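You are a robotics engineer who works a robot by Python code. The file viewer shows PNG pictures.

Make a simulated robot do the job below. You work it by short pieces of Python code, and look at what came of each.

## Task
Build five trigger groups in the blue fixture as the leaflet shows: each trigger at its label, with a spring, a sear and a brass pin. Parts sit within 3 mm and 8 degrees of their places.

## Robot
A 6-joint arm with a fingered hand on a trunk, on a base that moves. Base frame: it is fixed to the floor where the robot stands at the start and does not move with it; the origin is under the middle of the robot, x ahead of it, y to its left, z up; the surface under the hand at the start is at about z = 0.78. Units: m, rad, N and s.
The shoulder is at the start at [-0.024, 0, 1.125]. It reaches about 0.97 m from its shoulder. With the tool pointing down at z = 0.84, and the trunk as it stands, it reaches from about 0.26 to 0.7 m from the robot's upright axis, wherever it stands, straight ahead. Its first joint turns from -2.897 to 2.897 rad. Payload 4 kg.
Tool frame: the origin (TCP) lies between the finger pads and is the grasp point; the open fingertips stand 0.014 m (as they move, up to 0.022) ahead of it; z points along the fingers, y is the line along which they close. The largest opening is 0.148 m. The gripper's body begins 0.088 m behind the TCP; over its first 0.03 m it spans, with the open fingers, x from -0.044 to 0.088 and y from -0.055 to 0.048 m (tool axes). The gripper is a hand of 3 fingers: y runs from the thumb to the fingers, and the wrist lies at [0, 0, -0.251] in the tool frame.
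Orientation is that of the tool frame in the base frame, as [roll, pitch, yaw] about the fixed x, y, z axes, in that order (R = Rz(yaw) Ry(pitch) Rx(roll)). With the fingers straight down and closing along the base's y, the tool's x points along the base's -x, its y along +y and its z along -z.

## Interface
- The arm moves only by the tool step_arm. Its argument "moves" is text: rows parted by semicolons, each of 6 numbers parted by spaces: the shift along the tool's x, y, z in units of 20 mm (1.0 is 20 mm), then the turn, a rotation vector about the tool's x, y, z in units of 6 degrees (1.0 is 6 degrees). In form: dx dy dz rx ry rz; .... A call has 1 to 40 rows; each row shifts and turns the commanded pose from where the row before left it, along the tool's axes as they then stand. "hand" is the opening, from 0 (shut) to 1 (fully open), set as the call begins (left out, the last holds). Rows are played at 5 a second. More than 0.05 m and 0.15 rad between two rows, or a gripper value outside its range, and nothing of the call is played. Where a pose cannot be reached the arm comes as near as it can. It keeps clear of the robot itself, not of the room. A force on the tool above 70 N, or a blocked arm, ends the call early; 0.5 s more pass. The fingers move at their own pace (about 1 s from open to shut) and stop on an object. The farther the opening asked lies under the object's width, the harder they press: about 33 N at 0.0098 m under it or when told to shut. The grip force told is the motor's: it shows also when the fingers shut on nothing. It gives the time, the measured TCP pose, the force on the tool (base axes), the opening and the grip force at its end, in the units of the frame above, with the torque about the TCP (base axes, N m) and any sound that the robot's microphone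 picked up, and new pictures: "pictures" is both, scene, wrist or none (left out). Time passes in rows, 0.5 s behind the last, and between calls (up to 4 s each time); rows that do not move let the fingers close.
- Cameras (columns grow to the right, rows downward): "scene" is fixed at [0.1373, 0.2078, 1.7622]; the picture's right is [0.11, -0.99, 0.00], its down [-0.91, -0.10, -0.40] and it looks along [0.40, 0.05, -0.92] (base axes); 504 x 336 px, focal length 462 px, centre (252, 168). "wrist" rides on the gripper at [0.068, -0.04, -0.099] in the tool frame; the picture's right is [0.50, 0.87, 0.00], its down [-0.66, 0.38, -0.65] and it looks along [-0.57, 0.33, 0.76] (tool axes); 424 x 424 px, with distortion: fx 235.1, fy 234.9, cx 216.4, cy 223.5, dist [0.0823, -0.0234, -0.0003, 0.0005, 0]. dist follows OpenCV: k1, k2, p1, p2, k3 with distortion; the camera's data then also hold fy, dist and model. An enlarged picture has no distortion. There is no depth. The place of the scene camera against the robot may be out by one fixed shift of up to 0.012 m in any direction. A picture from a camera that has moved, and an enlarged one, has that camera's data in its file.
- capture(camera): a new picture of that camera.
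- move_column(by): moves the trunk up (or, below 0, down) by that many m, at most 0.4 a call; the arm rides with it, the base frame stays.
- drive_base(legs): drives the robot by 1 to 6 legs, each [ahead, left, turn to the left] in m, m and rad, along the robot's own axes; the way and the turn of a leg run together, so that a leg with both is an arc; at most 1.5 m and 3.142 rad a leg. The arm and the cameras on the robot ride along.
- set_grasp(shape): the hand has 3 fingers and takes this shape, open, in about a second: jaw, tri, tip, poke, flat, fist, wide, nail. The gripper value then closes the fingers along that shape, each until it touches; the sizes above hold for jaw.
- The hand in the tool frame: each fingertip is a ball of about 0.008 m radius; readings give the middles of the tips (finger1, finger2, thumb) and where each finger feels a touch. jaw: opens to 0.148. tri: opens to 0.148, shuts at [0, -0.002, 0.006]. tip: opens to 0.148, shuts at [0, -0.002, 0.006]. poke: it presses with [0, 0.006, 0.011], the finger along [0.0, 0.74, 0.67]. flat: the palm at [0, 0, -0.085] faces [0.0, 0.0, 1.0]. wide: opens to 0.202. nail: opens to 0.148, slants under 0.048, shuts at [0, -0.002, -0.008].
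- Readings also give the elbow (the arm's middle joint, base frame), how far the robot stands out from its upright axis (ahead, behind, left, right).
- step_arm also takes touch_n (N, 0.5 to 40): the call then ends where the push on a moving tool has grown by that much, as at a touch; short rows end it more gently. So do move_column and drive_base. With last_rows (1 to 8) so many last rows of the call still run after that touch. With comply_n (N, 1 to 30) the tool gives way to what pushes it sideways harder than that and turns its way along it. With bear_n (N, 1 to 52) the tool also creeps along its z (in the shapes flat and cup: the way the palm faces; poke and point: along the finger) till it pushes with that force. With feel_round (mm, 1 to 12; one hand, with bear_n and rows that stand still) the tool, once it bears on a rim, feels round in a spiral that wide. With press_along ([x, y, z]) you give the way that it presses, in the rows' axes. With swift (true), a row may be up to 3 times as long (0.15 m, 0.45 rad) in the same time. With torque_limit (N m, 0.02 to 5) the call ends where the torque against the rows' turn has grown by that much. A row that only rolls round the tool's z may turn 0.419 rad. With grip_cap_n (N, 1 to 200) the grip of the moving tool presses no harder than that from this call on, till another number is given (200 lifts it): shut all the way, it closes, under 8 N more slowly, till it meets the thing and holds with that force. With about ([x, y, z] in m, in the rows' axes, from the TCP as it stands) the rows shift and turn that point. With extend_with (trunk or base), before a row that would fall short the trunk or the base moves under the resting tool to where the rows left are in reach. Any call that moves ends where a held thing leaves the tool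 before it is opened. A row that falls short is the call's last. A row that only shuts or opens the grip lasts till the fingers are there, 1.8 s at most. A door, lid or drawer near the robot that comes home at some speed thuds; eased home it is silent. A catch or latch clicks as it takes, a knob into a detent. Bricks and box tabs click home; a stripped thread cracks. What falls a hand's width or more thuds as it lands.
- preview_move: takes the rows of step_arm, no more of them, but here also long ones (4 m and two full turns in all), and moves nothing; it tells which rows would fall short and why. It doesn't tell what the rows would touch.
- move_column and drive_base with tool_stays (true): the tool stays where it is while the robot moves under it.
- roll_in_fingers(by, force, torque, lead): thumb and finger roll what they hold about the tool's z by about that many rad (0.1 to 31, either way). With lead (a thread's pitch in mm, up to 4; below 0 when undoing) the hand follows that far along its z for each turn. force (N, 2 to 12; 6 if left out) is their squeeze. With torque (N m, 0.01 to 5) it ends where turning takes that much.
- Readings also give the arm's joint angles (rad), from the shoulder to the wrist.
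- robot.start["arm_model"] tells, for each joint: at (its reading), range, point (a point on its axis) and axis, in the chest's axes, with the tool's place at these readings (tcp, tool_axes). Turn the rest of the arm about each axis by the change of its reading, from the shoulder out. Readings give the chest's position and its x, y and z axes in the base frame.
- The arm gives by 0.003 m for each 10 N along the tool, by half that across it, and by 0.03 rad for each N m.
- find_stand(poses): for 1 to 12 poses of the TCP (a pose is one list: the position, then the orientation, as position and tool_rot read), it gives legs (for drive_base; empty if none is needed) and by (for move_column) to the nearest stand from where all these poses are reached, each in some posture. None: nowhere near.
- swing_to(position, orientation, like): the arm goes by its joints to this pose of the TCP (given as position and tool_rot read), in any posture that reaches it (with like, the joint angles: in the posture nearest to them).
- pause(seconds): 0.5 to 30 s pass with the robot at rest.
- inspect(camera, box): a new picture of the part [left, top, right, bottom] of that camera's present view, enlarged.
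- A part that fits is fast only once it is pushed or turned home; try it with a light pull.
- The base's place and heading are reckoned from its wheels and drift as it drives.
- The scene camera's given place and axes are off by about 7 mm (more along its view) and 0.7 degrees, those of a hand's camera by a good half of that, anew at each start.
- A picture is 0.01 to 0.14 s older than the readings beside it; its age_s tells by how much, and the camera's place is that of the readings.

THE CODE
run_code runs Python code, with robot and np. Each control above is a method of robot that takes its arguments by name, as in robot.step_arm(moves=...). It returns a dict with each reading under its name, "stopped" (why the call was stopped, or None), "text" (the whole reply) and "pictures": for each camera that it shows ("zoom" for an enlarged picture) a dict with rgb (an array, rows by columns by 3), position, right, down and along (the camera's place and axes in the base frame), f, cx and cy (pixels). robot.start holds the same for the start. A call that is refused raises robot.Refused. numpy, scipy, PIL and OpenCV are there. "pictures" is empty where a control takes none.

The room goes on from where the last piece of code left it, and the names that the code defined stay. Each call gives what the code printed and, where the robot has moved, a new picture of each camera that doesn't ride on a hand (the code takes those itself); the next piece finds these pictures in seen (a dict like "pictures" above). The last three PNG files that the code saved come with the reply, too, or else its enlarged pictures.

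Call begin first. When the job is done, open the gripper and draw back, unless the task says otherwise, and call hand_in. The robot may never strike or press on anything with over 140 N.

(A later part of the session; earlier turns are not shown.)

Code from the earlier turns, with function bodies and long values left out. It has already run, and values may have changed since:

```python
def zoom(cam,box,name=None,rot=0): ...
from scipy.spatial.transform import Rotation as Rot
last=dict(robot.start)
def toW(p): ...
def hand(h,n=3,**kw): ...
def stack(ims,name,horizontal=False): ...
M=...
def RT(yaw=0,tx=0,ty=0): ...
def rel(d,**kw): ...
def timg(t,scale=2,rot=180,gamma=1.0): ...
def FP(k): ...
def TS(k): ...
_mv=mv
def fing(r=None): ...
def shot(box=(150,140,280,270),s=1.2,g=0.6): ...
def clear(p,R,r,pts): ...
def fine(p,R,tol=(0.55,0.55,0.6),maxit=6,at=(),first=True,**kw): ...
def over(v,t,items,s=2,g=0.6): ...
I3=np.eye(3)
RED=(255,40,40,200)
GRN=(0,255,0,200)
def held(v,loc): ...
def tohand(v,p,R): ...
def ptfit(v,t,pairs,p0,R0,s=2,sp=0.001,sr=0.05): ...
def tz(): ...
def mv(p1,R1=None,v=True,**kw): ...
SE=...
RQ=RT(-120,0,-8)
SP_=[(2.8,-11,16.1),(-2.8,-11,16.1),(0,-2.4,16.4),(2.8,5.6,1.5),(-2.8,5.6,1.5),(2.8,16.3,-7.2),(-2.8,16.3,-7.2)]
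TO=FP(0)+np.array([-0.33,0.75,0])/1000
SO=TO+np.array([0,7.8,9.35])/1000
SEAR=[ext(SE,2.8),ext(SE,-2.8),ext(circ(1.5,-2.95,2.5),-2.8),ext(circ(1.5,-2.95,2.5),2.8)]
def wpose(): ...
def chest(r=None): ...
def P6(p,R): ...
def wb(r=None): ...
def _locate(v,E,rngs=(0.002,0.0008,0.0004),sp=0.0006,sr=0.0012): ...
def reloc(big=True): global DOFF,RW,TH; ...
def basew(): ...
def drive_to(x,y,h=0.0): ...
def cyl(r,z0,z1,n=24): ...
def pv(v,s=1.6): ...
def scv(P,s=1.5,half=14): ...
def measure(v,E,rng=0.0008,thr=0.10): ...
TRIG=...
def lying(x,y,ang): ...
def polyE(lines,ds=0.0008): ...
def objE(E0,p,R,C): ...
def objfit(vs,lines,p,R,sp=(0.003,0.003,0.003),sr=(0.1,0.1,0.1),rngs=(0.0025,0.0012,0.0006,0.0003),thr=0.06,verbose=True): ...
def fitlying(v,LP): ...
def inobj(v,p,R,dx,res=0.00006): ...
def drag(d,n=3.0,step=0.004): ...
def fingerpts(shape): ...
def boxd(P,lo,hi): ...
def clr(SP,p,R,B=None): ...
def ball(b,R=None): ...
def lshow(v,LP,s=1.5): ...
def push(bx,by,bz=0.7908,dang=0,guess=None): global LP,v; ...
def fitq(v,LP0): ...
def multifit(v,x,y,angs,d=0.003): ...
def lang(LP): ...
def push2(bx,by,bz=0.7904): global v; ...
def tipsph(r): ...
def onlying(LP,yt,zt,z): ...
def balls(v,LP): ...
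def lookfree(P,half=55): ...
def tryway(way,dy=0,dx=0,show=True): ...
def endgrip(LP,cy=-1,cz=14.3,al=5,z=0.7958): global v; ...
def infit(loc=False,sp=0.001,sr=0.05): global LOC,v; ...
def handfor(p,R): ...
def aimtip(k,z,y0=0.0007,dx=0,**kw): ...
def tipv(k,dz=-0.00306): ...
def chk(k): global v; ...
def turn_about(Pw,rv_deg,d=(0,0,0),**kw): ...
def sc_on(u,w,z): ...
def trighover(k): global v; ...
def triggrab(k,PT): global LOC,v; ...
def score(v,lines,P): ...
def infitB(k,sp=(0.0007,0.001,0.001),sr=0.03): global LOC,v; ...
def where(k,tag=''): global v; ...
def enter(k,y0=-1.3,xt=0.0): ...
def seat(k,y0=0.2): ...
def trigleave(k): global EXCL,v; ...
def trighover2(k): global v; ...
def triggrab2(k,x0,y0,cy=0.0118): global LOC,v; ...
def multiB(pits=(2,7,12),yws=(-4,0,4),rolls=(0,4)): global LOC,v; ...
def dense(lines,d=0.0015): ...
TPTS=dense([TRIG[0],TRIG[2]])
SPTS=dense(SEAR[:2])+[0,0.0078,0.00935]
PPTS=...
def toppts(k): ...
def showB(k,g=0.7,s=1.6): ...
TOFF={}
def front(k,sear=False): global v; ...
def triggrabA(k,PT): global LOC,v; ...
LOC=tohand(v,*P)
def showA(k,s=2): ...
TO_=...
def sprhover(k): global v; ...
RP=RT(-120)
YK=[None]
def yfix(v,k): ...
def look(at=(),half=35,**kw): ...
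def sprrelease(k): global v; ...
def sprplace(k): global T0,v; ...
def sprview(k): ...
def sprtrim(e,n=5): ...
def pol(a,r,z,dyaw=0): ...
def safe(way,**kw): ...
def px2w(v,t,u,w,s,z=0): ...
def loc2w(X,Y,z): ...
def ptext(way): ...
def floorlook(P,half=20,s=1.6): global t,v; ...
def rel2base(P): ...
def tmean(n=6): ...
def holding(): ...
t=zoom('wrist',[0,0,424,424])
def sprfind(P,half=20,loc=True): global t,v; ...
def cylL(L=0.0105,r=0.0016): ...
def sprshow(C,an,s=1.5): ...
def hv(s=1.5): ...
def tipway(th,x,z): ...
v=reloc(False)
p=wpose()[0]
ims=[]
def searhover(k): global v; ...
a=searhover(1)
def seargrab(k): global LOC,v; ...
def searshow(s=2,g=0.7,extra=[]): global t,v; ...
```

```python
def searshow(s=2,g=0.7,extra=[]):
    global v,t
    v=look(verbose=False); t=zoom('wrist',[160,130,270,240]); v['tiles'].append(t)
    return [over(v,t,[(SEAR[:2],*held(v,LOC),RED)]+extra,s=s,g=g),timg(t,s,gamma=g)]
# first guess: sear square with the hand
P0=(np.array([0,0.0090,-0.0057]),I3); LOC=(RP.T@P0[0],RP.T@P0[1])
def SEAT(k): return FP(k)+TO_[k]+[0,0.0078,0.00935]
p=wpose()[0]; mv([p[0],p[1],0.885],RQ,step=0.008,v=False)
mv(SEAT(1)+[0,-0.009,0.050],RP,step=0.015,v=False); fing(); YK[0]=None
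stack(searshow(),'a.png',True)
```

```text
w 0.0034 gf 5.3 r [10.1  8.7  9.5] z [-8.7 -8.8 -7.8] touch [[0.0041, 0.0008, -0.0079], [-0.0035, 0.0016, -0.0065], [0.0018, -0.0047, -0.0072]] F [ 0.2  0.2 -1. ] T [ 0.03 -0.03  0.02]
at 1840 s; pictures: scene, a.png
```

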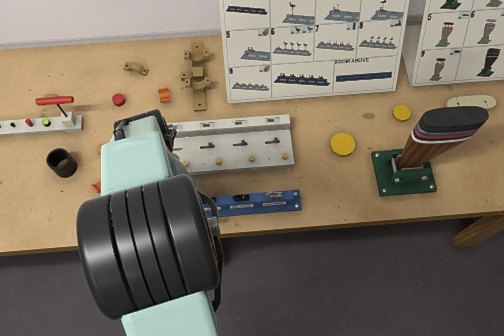

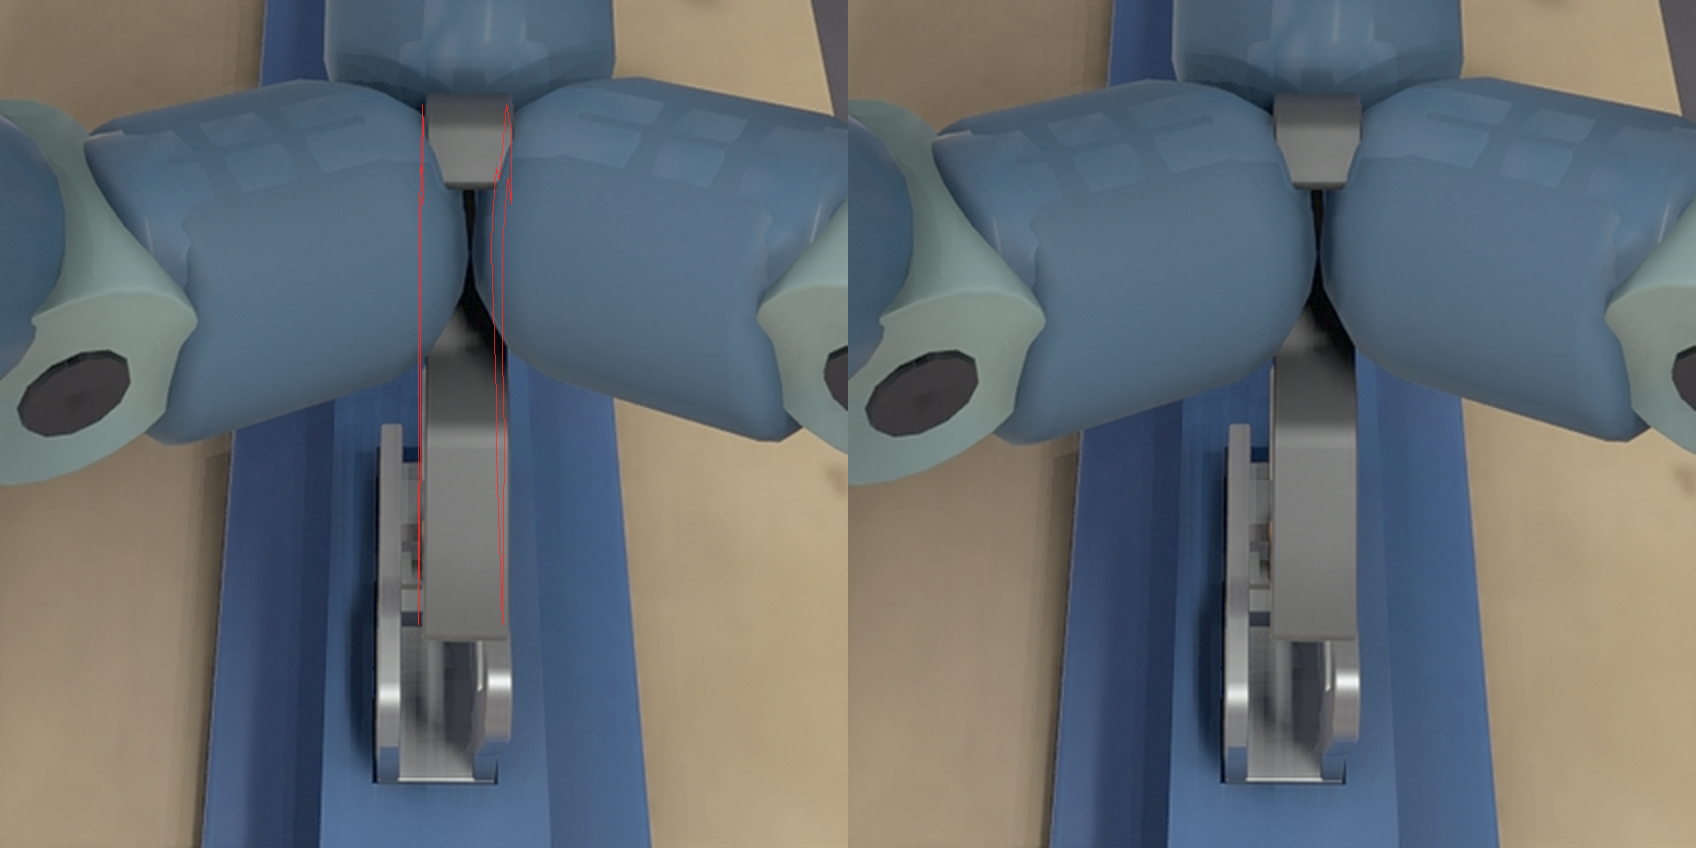

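```python
import inspect as _i
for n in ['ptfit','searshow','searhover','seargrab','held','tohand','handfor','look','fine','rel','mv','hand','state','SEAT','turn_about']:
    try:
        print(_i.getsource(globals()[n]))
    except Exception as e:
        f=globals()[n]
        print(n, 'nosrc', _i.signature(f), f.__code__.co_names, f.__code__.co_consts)
print(SEAR)
print(SE)
print(LOC)
```

```text
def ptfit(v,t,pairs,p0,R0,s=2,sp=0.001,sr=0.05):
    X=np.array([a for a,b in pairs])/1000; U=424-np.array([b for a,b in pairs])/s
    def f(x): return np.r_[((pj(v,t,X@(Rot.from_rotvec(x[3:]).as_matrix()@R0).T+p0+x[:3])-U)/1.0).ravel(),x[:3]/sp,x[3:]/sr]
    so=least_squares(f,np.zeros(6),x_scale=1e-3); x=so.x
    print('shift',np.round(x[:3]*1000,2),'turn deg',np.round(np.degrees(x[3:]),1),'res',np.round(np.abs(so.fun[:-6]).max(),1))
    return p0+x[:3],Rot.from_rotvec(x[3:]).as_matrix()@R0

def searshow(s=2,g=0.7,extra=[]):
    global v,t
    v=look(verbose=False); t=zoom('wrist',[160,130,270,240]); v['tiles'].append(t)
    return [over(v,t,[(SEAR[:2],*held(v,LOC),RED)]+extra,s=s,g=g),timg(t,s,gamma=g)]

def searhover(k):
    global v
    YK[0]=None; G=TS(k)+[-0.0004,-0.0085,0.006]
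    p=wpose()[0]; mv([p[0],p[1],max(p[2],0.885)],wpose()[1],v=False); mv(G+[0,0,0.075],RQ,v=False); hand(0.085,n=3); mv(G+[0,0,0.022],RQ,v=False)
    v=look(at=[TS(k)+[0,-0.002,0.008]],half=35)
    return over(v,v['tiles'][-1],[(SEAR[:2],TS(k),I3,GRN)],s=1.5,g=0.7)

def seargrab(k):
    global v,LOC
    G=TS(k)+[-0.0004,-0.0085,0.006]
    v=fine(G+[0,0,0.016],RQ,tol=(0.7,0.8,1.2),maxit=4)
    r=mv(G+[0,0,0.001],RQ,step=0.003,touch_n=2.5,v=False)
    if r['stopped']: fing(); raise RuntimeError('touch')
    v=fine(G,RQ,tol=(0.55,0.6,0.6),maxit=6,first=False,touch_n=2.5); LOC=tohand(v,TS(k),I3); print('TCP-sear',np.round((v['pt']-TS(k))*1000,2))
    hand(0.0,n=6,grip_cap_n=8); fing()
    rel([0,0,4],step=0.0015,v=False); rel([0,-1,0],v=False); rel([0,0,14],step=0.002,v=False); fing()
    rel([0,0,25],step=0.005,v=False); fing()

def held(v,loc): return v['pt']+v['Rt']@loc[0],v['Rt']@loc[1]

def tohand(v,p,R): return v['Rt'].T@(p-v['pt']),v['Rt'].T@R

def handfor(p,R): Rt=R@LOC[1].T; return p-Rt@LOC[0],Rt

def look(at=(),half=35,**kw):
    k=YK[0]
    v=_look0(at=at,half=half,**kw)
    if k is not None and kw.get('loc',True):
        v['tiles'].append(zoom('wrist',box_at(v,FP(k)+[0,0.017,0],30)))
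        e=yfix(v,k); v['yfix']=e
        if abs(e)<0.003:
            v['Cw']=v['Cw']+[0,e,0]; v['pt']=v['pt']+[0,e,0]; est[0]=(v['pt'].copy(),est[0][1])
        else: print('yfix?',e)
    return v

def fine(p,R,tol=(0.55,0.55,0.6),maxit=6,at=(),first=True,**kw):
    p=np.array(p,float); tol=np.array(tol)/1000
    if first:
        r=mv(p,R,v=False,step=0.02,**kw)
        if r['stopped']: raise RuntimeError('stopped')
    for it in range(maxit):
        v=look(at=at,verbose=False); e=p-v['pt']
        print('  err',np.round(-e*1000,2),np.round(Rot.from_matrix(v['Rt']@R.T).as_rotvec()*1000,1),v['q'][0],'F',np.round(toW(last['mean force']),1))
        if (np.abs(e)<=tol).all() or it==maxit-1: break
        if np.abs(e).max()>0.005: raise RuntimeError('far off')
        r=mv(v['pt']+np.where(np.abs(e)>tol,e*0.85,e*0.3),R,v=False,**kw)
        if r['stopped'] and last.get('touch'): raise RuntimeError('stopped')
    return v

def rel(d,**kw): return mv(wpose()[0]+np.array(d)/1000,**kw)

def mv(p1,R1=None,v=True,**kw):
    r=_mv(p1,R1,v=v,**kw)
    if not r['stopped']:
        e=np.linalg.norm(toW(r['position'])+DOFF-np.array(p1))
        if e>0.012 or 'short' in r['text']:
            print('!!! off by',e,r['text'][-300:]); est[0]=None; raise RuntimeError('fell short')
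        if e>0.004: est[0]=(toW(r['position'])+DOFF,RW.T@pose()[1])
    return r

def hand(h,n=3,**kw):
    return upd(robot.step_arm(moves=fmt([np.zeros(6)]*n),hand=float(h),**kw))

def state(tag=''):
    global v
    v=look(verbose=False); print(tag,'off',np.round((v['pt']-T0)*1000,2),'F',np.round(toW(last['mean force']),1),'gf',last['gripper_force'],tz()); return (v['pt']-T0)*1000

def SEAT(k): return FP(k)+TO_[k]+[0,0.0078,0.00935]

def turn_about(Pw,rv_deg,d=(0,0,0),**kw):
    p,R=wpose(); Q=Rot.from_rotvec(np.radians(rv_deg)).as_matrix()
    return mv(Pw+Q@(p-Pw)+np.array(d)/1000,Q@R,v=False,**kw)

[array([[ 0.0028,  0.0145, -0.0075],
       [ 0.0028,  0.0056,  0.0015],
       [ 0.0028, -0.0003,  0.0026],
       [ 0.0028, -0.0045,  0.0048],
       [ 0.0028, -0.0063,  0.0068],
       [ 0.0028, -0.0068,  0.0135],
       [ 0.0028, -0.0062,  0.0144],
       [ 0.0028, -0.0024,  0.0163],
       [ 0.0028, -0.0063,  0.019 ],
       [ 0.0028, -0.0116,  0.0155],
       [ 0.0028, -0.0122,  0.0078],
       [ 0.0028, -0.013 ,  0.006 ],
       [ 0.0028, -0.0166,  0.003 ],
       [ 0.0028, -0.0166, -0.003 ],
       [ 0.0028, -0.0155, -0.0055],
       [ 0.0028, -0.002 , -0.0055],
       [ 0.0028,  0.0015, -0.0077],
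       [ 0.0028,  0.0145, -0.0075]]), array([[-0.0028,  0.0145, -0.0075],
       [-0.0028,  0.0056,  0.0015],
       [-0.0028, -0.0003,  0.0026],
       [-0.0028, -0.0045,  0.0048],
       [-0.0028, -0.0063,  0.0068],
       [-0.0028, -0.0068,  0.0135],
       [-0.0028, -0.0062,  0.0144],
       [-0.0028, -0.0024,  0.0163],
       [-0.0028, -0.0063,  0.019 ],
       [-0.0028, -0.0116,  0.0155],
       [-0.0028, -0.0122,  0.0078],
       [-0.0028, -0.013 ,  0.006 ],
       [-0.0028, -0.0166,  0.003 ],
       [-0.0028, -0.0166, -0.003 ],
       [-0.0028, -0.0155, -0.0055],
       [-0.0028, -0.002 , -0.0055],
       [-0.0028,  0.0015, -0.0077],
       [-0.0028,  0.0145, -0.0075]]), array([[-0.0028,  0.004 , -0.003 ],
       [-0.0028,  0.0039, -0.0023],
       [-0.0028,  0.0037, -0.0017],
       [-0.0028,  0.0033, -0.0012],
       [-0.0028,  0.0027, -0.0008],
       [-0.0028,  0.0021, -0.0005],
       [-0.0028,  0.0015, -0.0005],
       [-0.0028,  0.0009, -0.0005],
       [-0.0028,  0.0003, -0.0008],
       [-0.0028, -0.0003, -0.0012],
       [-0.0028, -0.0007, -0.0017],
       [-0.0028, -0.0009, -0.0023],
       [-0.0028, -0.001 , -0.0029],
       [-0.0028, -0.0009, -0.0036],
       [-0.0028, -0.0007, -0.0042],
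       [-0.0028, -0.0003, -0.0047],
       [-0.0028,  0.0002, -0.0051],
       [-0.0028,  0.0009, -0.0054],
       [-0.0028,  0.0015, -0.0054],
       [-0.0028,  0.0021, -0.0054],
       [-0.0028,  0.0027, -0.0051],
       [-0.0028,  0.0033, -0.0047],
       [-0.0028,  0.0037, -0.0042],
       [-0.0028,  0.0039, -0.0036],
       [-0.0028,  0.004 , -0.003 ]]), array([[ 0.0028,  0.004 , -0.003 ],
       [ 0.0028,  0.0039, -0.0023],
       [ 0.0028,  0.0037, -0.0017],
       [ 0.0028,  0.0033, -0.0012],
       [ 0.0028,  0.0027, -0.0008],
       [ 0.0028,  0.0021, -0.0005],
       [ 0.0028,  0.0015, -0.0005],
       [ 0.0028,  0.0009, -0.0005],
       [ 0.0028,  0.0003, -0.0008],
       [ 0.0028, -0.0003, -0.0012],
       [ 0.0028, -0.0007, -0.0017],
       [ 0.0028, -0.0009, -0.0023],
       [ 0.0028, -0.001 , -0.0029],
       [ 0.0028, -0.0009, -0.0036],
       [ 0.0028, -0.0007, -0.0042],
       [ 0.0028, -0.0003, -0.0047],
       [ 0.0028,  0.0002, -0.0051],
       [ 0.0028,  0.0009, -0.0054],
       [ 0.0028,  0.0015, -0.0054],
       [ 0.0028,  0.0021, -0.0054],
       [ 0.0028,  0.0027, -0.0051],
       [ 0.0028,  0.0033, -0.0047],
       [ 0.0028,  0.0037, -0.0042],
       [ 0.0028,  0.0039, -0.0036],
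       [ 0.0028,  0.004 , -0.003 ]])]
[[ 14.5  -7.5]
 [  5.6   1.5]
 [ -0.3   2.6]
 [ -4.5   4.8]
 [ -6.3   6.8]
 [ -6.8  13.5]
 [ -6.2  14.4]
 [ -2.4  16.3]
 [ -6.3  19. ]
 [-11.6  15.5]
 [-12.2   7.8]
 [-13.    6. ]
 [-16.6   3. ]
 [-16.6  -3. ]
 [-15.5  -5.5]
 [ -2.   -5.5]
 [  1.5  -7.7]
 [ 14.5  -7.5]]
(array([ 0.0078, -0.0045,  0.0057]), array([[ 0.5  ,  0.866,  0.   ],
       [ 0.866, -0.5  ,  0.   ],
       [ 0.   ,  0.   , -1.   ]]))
at 1840 s; pictures: none, as the robot has not moved
```

```python
pairs=[((2.8,-11,16.1),(427,96)),((-2.8,-11,16.1),(511,96)),((0,-2.4,16.4),(471,189)),((2.8,5.6,1.5),(427,448)),((-2.8,5.6,1.5),(508,448)),((2.8,14.5,-7.5),(425,638)),((-2.8,14.5,-7.5),(506,640))]
P=ptfit(v,t,pairs,*held(v,LOC))
LOC=tohand(v,*P)
print(np.round((P[0]-SEAT(1))*1000,2), np.round(np.degrees(Rot.from_matrix(P[1]).as_rotvec()),1))
ims=searshow()
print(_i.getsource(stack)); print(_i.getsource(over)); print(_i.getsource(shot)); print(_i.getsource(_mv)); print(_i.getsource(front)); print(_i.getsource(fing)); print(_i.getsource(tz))
stack(ims)
```

```text
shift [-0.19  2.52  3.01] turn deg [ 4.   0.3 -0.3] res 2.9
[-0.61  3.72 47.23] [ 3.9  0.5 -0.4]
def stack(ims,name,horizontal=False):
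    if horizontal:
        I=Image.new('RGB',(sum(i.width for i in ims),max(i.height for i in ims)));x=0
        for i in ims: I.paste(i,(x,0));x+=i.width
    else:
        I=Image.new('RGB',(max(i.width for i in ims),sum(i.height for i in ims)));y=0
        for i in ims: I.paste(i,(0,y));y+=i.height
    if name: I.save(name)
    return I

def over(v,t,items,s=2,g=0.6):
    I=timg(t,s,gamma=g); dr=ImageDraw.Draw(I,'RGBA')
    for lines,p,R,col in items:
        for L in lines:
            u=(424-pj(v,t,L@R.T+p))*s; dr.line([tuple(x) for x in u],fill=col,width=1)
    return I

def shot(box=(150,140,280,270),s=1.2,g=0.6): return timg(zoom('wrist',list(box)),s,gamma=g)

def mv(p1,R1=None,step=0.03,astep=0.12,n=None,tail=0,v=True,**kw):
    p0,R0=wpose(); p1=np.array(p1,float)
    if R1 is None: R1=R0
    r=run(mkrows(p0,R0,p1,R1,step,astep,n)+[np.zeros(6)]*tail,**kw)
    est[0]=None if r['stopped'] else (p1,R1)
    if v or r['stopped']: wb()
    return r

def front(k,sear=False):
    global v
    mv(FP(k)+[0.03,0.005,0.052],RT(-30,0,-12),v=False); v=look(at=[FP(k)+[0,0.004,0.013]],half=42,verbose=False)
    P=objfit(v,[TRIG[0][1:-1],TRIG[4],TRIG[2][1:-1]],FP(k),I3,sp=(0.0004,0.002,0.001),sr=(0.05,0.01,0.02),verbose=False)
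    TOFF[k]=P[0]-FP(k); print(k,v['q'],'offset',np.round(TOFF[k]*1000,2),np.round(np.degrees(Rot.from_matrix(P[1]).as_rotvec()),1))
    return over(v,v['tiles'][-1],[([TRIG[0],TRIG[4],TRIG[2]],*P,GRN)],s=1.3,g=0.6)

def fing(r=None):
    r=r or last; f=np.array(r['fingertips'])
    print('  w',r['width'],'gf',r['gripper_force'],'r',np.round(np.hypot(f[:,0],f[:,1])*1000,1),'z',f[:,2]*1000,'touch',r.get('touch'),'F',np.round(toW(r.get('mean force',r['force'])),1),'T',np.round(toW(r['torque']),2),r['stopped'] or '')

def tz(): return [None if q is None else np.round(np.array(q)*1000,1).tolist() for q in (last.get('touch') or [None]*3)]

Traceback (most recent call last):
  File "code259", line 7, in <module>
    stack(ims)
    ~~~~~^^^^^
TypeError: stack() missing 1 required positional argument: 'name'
at 1840 s; pictures: scene, 4783_zoom.png, 4784_zoom.png, 4785_zoom.png
```

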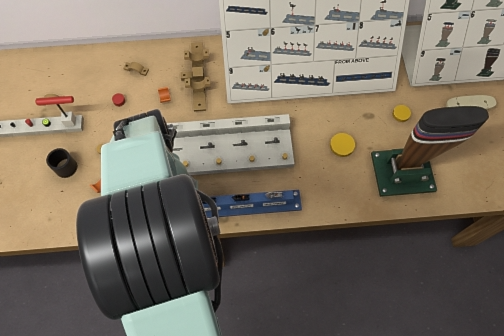

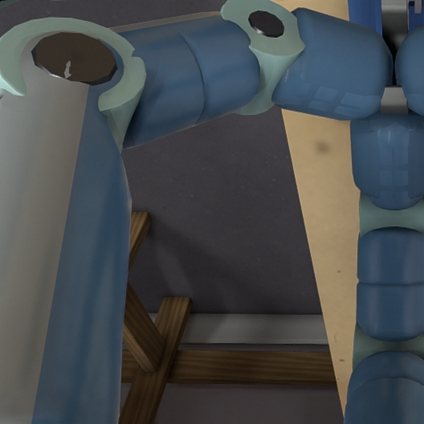

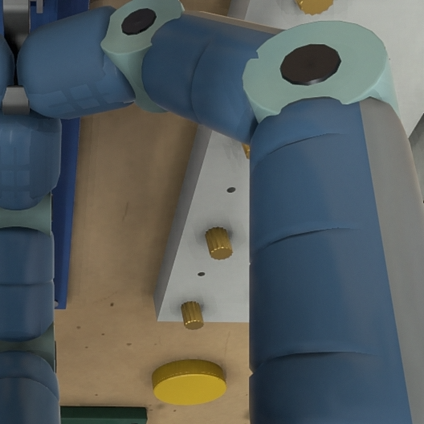

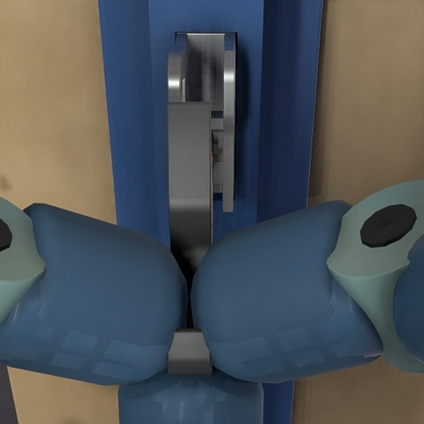

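```python
stack(ims,'a.png',True)
print(v['pt']-SEAT(1))
```

```text
[-0.0004 -0.0077  0.0499]
at 1840 s; pictures: a.png
```

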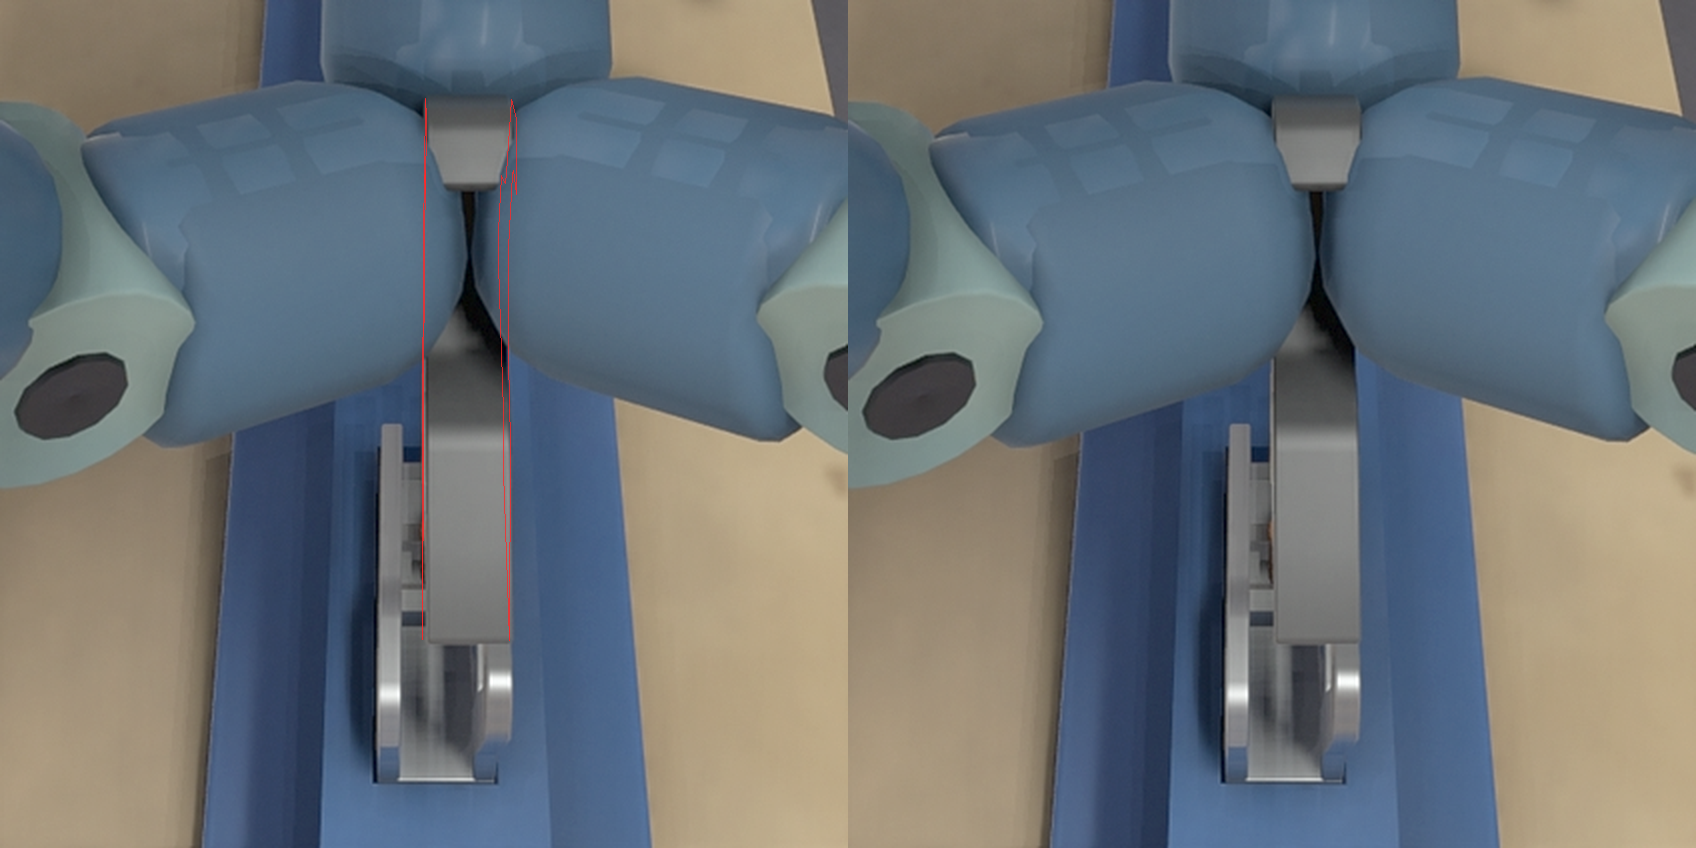

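```python
fing()
Rt=v['Rt']
for q in last['touch']:
    if q is not None: print('touch rel TCP (work axes)',np.round(Rt@np.array(q)*1000,1),' in sear frame',np.round(LOC[1].T@(np.array(q)-LOC[0])*1000,1))
for q in last['fingertips']: print('tip',np.round(Rt@np.array(q)*1000,1),' in sear frame',np.round(LOC[1].T@(np.array(q)-LOC[0])*1000,1))
print(np.round((v['Cw']-v['pt'])*1000,1))
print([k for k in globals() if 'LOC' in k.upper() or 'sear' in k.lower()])
print(np.round(TRIG[0]*1000,1).tolist()); print(np.round(TRIG[2]*1000,1).tolist()); print(M)
```

```text
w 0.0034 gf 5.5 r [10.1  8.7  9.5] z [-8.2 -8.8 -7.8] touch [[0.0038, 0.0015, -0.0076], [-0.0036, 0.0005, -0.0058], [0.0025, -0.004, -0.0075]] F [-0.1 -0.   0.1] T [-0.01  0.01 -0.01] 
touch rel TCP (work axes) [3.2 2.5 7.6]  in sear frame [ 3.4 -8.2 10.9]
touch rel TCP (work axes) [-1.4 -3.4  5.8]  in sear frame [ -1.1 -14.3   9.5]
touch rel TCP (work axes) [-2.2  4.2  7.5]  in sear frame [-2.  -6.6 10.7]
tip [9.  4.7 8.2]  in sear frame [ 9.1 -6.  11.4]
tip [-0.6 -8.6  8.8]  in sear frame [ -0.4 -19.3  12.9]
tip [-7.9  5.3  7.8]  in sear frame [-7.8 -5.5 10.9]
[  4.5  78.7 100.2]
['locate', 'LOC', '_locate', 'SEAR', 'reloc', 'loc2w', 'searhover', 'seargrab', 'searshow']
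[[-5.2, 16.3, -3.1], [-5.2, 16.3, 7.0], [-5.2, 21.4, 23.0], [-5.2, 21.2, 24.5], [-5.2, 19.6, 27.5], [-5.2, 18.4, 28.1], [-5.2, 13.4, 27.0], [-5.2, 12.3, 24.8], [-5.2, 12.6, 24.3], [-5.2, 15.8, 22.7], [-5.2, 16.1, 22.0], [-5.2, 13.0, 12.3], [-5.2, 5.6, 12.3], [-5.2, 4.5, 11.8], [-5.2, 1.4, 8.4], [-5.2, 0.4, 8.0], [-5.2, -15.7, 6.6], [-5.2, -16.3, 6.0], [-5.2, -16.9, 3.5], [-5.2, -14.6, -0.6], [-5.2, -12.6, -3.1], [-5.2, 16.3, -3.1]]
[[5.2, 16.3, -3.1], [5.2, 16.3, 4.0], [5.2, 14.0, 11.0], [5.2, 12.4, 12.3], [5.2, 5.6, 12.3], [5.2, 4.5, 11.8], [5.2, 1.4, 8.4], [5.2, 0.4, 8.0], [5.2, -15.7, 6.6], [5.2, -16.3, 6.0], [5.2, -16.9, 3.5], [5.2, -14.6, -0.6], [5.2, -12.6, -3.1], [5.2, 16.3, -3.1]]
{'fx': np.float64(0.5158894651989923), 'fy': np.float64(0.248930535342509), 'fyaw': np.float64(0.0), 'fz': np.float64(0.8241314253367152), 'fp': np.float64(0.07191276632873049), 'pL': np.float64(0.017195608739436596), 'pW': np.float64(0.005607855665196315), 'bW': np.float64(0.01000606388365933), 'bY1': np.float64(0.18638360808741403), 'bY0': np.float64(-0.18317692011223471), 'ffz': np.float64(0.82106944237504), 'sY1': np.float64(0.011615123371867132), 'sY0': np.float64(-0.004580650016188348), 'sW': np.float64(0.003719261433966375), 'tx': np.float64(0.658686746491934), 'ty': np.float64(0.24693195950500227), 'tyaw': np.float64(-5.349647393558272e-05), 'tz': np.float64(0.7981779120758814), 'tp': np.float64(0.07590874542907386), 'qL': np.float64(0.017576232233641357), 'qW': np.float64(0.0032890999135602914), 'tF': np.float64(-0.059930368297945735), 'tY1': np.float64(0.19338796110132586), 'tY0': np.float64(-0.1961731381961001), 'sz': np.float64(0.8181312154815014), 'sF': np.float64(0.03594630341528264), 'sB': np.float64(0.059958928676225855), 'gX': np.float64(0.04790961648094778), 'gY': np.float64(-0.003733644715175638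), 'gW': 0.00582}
at 1840 s; pictures: none, as the robot has not moved
```

```python
p0=v['pt']+np.array([-0.25,10.2,-4.2])/1000
P=ptfit(v,t,pairs,p0,Rot.from_rotvec([0.07,0,0]).as_matrix(),sp=0.0002)
LOC=tohand(v,*P); print(np.round((P[0]-v['pt'])*1000,2), np.round(np.degrees(Rot.from_matrix(P[1]).as_rotvec()),1))
print(TPTS.shape,SPTS.shape,PPTS.shape, TPTS.min(0),TPTS.max(0))
```

```text
shift [0.   0.52 0.19] turn deg [ 1.1  0.4 -0.4] res 3.6
[-0.25 10.72 -4.01] [ 5.1  0.4 -0.4]
(168, 3) (160, 3) (33, 3) [-0.0052 -0.0169 -0.0031] [0.0052 0.0214 0.0281]
at 1840 s; pictures: none, as the robot has not moved
```

```python
k=1
hp,hR=handfor(SEAT(k),I3)
print(np.round((hp-SEAT(k))*1000,2), np.round(np.degrees(Rot.from_matrix(hR@RP.T).as_rotvec()),1))
for r_ in (9.5,13,15,17):
    print(r_,'own',clear(hp,hR,r_,TPTS+FP(k)+TO_[k]),'next',clear(hp,hR,r_,TPTS+FP(k+1)+TO_[k+1]),'prev',clear(hp,hR,r_,np.r_[TPTS+FP(k-1),np.vstack(SEAR[:2])+FP(0)+[0,0.0078,0.00935]]))
mv(hp+[0.0008,0,0.045],hR,v=False,astep=0.03)
mv(hp+[0.0008,0,0.030],hR,v=False,step=0.005)
fing()
ims=searshow(extra=[([TRIG[0],TRIG[2]],FP(k)+TO_[k],I3,GRN)]); P=held(v,LOC); print(np.round((P[0]-SEAT(k))*1000,2), np.round(np.degrees(Rot.from_matrix(P[1]).as_rotvec()),1),v['q'])
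stack(ims,'a.png',True)
```

```text
[  0.29 -10.32   4.96] [-5.2 -0.3  0.3]
9.5 own [ 1.1  8.2 -0.7] next [43.9 13.4 42. ] prev [38.9 61.4 39.2]
13 own [ 1.1  8.8 -0.7] next [46.5 10.5 44. ] prev [38.5 64.8 38.8]
15 own [ 1.5  9.2 -0.7] next [48.1  8.9 45.2] prev [38.4 66.8 38.6]
17 own [ 2.6  9.7 -0.7] next [49.7  7.2 46.5] prev [38.2 68.8 38.5]
  w 0.0034 gf 5.9 r [10.   8.7  9.5] z [-7.2 -8.8 -7.8] touch [[0.0049, 0.0012, -0.0089], [-0.0033, 0.0006, -0.0063], [0.0019, -0.0048, -0.0068]] F [ 1.1  0.1 -0.8] T [-0.03  0.01  0.  ] 
[ 1.19 -1.65 29.79] [ 0.  -0.   0.2] (188, 0.94)
at 1843 s; pictures: scene, a.png
```

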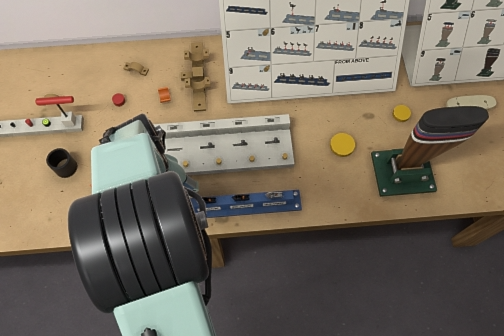

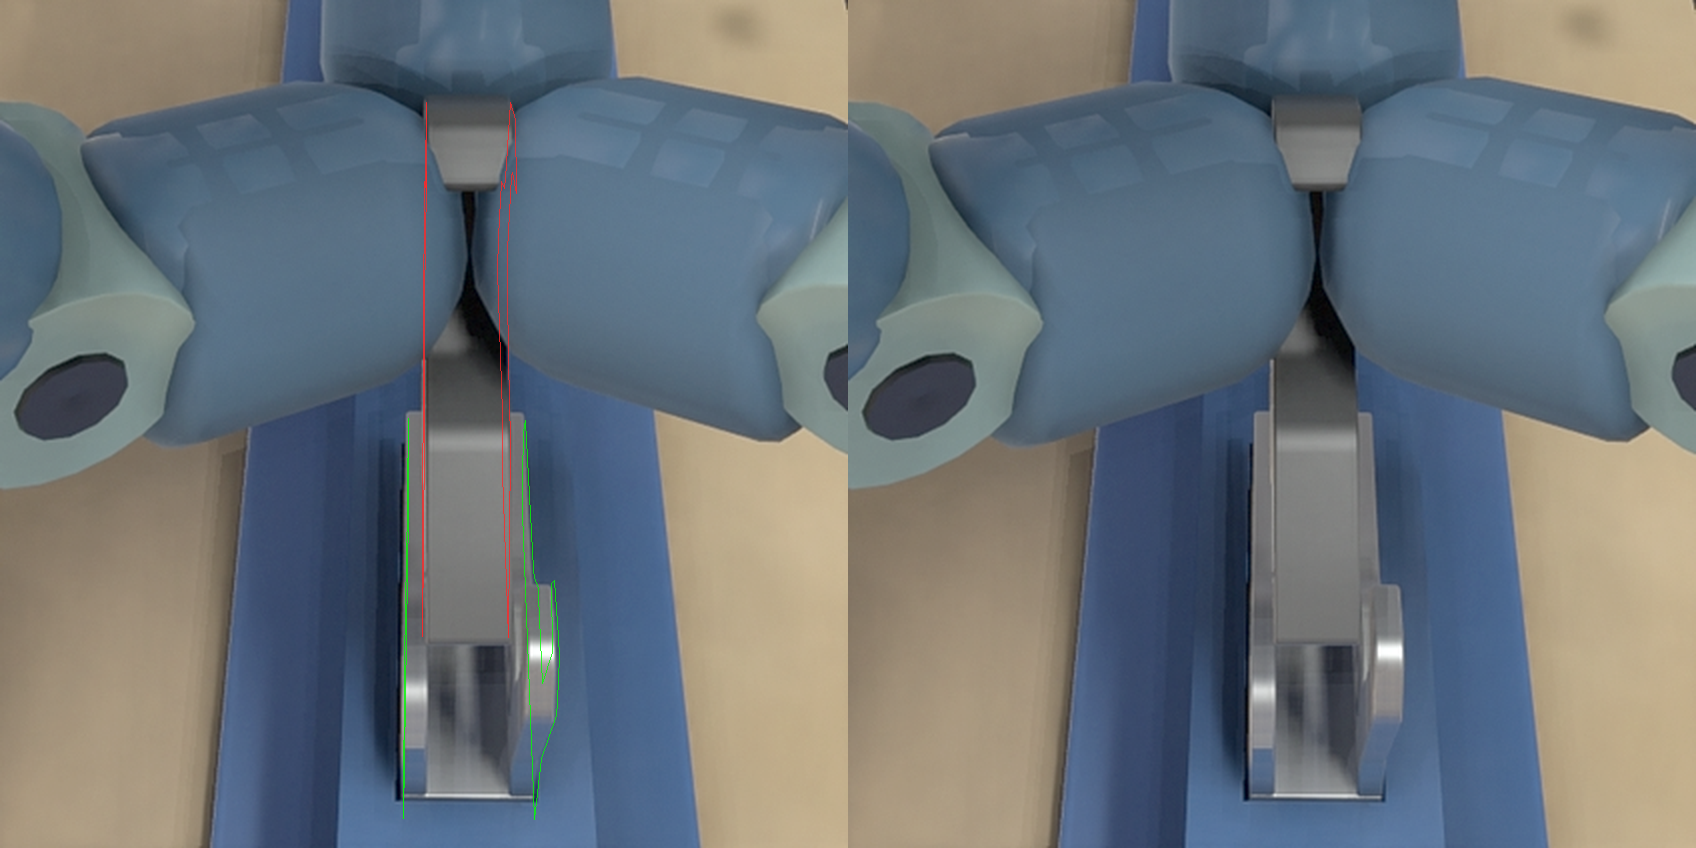

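```python
YK[0]=k
def sstate(tag='',show=True):
    global v,t,P
    ims=searshow(extra=[([TRIG[0],TRIG[2]],FP(k)+TO_[k],I3,GRN)]); P=held(v,LOC)
    print(tag,np.round((P[0]-SEAT(k))*1000,2), np.round(np.degrees(Rot.from_matrix(P[1]).as_rotvec()),1),v['q'],'yfix',round(v.get('yfix',0)*1000,2),'F',np.round(toW(last['mean force']),1))
    if show: stack(ims,'a.png',True)
    return (P[0]-SEAT(k))*1000
v=fine(hp+[0.0008,0,0.024],hR,tol=(0.45,0.5,1.5),maxit=5)
r=mv(hp+[0.0008,0,0.014],hR,step=0.002,touch_n=2.0,v=False); print(r['stopped'])
e=sstate()
```

```text
err [-0.42  0.5  -0.17] [ 0.2 -1.9  2.6] 208 F [ 0.2 -0.2 -0.1]
  err [-0.41  0.48 -0.12] [ 0.3 -1.8  2.6] 196 F [ 0.2 -0.1  0. ]
None
 [ 0.56 -0.15 14.56] [ 0.  -0.   0.2] (184, 0.94) yfix -0.05 F [ 0.2 -0.2 -0.1]
at 1847 s; pictures: scene, a.png
```

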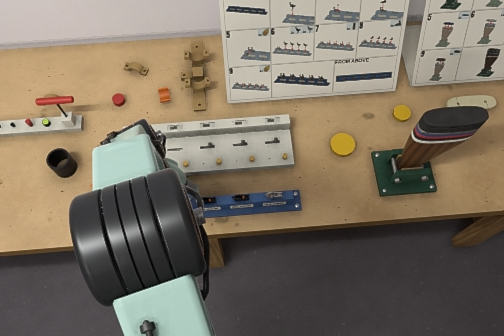

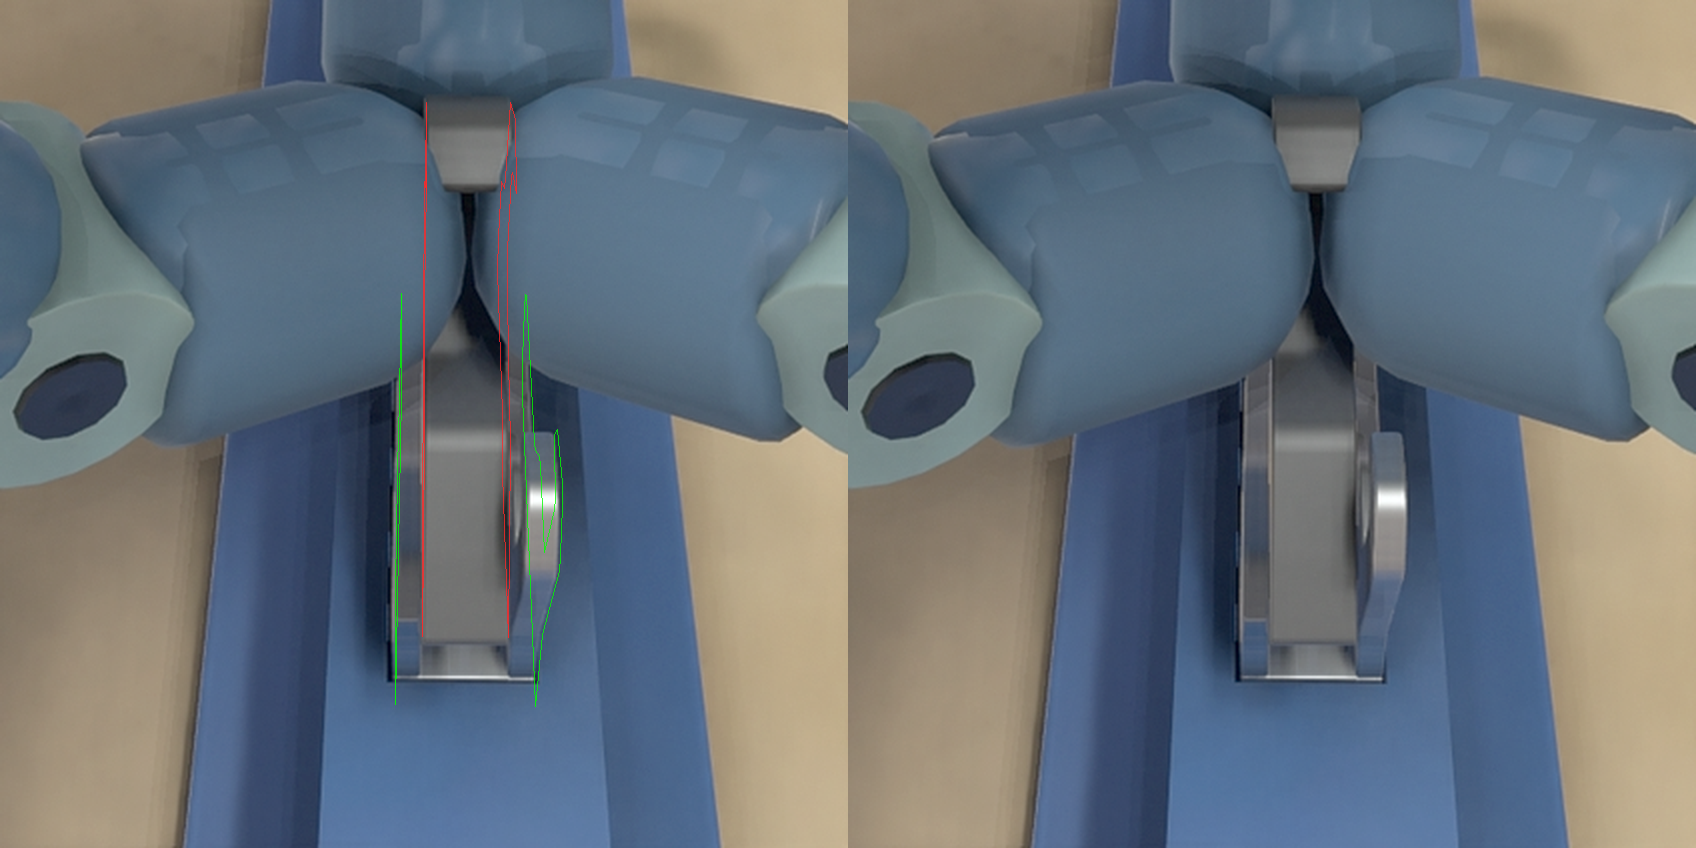

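```python
r=rel([-0.3,0,-8.5],step=0.001,touch_n=2.0,v=False); print(r['stopped']); fing()
e=sstate()
```

```text
None
  w 0.0038 gf 5.3 r [10.5  9.1  9.8] z [-8.4 -9.3 -8.8] touch [[0.005, 0.0011, -0.0072], [-0.0027, 0.0006, -0.0067], [0.0014, -0.0043, -0.0069]] F [-0.2  0.5 -0.4] T [ 0.07 -0.02  0.04] 
 [ 1.08 -2.47  6.56] [-0.  -0.   0.1] (178, 0.93) yfix -2.9 F [-0.   0.5 -0.4]
at 1850 s; pictures: scene, a.png
```

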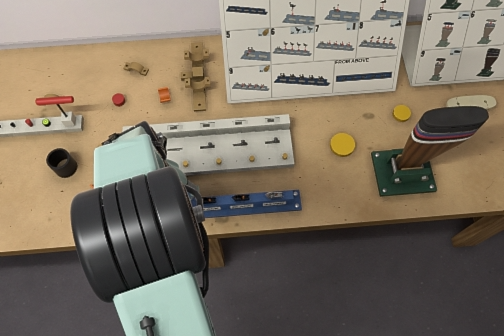

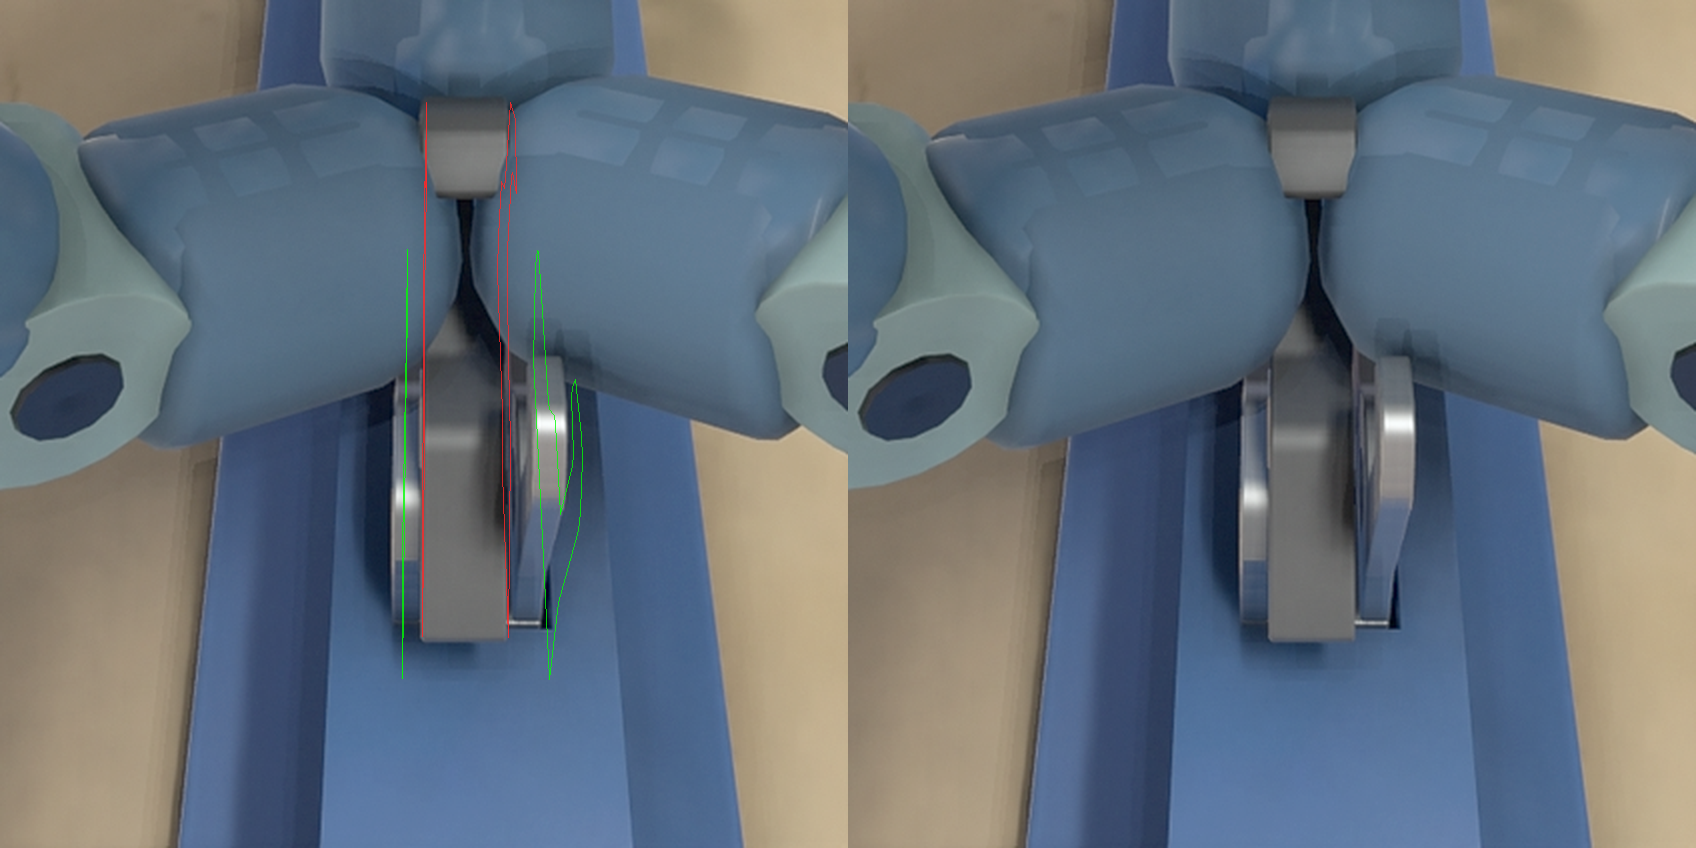

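```python
YK[0]=None
e=sstate(show=False)
r=rel([-0.8,0,-1.5],step=0.001,touch_n=2.0,v=False); print(r['stopped']); fing()
e=sstate(show=False)
if not r['stopped']:
    r=rel([0,0,-e[2]+1.0],step=0.0007,touch_n=2.0,v=False); print(r['stopped']); fing()
e=sstate()
```

```text
[ 1.09 -0.2   6.59] [ 0.  -0.   0.2] (176, 0.95) yfix 0 F [-0.1 -0.  -0.1]
None
  w 0.0038 gf 5.3 r [10.5  9.1  9.8] z [-8.4 -9.3 -8.8] touch [[0.0053, 0.0016, -0.0065], [-0.0031, 0.0007, -0.0068], [0.0023, -0.0042, -0.0074]] F [-0.2  0.4  0.3] T [-0.02  0.    0.  ] 
 [ 0.07 -0.25  6.46] [ 0.  -0.1  0.2] (175, 0.93) yfix 0 F [ 0.1  0.1 -0.1]
t 1852.8 pW [515.6 319.9 843. ] F [-0.  -0.1 -0.1] gf 5.8 stopped in row 3: the force on the tool changed by as much a
stopped in row 3: the force on the tool changed by as much as was asked; the commanded pose now lies on the row's line, as far along as the tool got
  w 0.0037 gf 5.8 r [10.5  8.6  9.1] z [-8.4 -6.9 -8.9] touch [[0.0042, 0.0011, -0.0086], [-0.0026, 0.0014, -0.0063], [0.002, -0.0032, -0.0068]] F [-0.  -0.1 -0.1] T [-0.03  0.02 -0.02] stopped in row 3: the force on the tool changed by as much as was asked; the commanded pose now lies on the row's line, as far along as the tool got
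 [-0.84 -1.11  4.87] [ 0.  -0.1  0.2] (175, 0.92) yfix 0 F [ 0.1  0.  -0.4]
at 1853 s; pictures: scene, a.png
```

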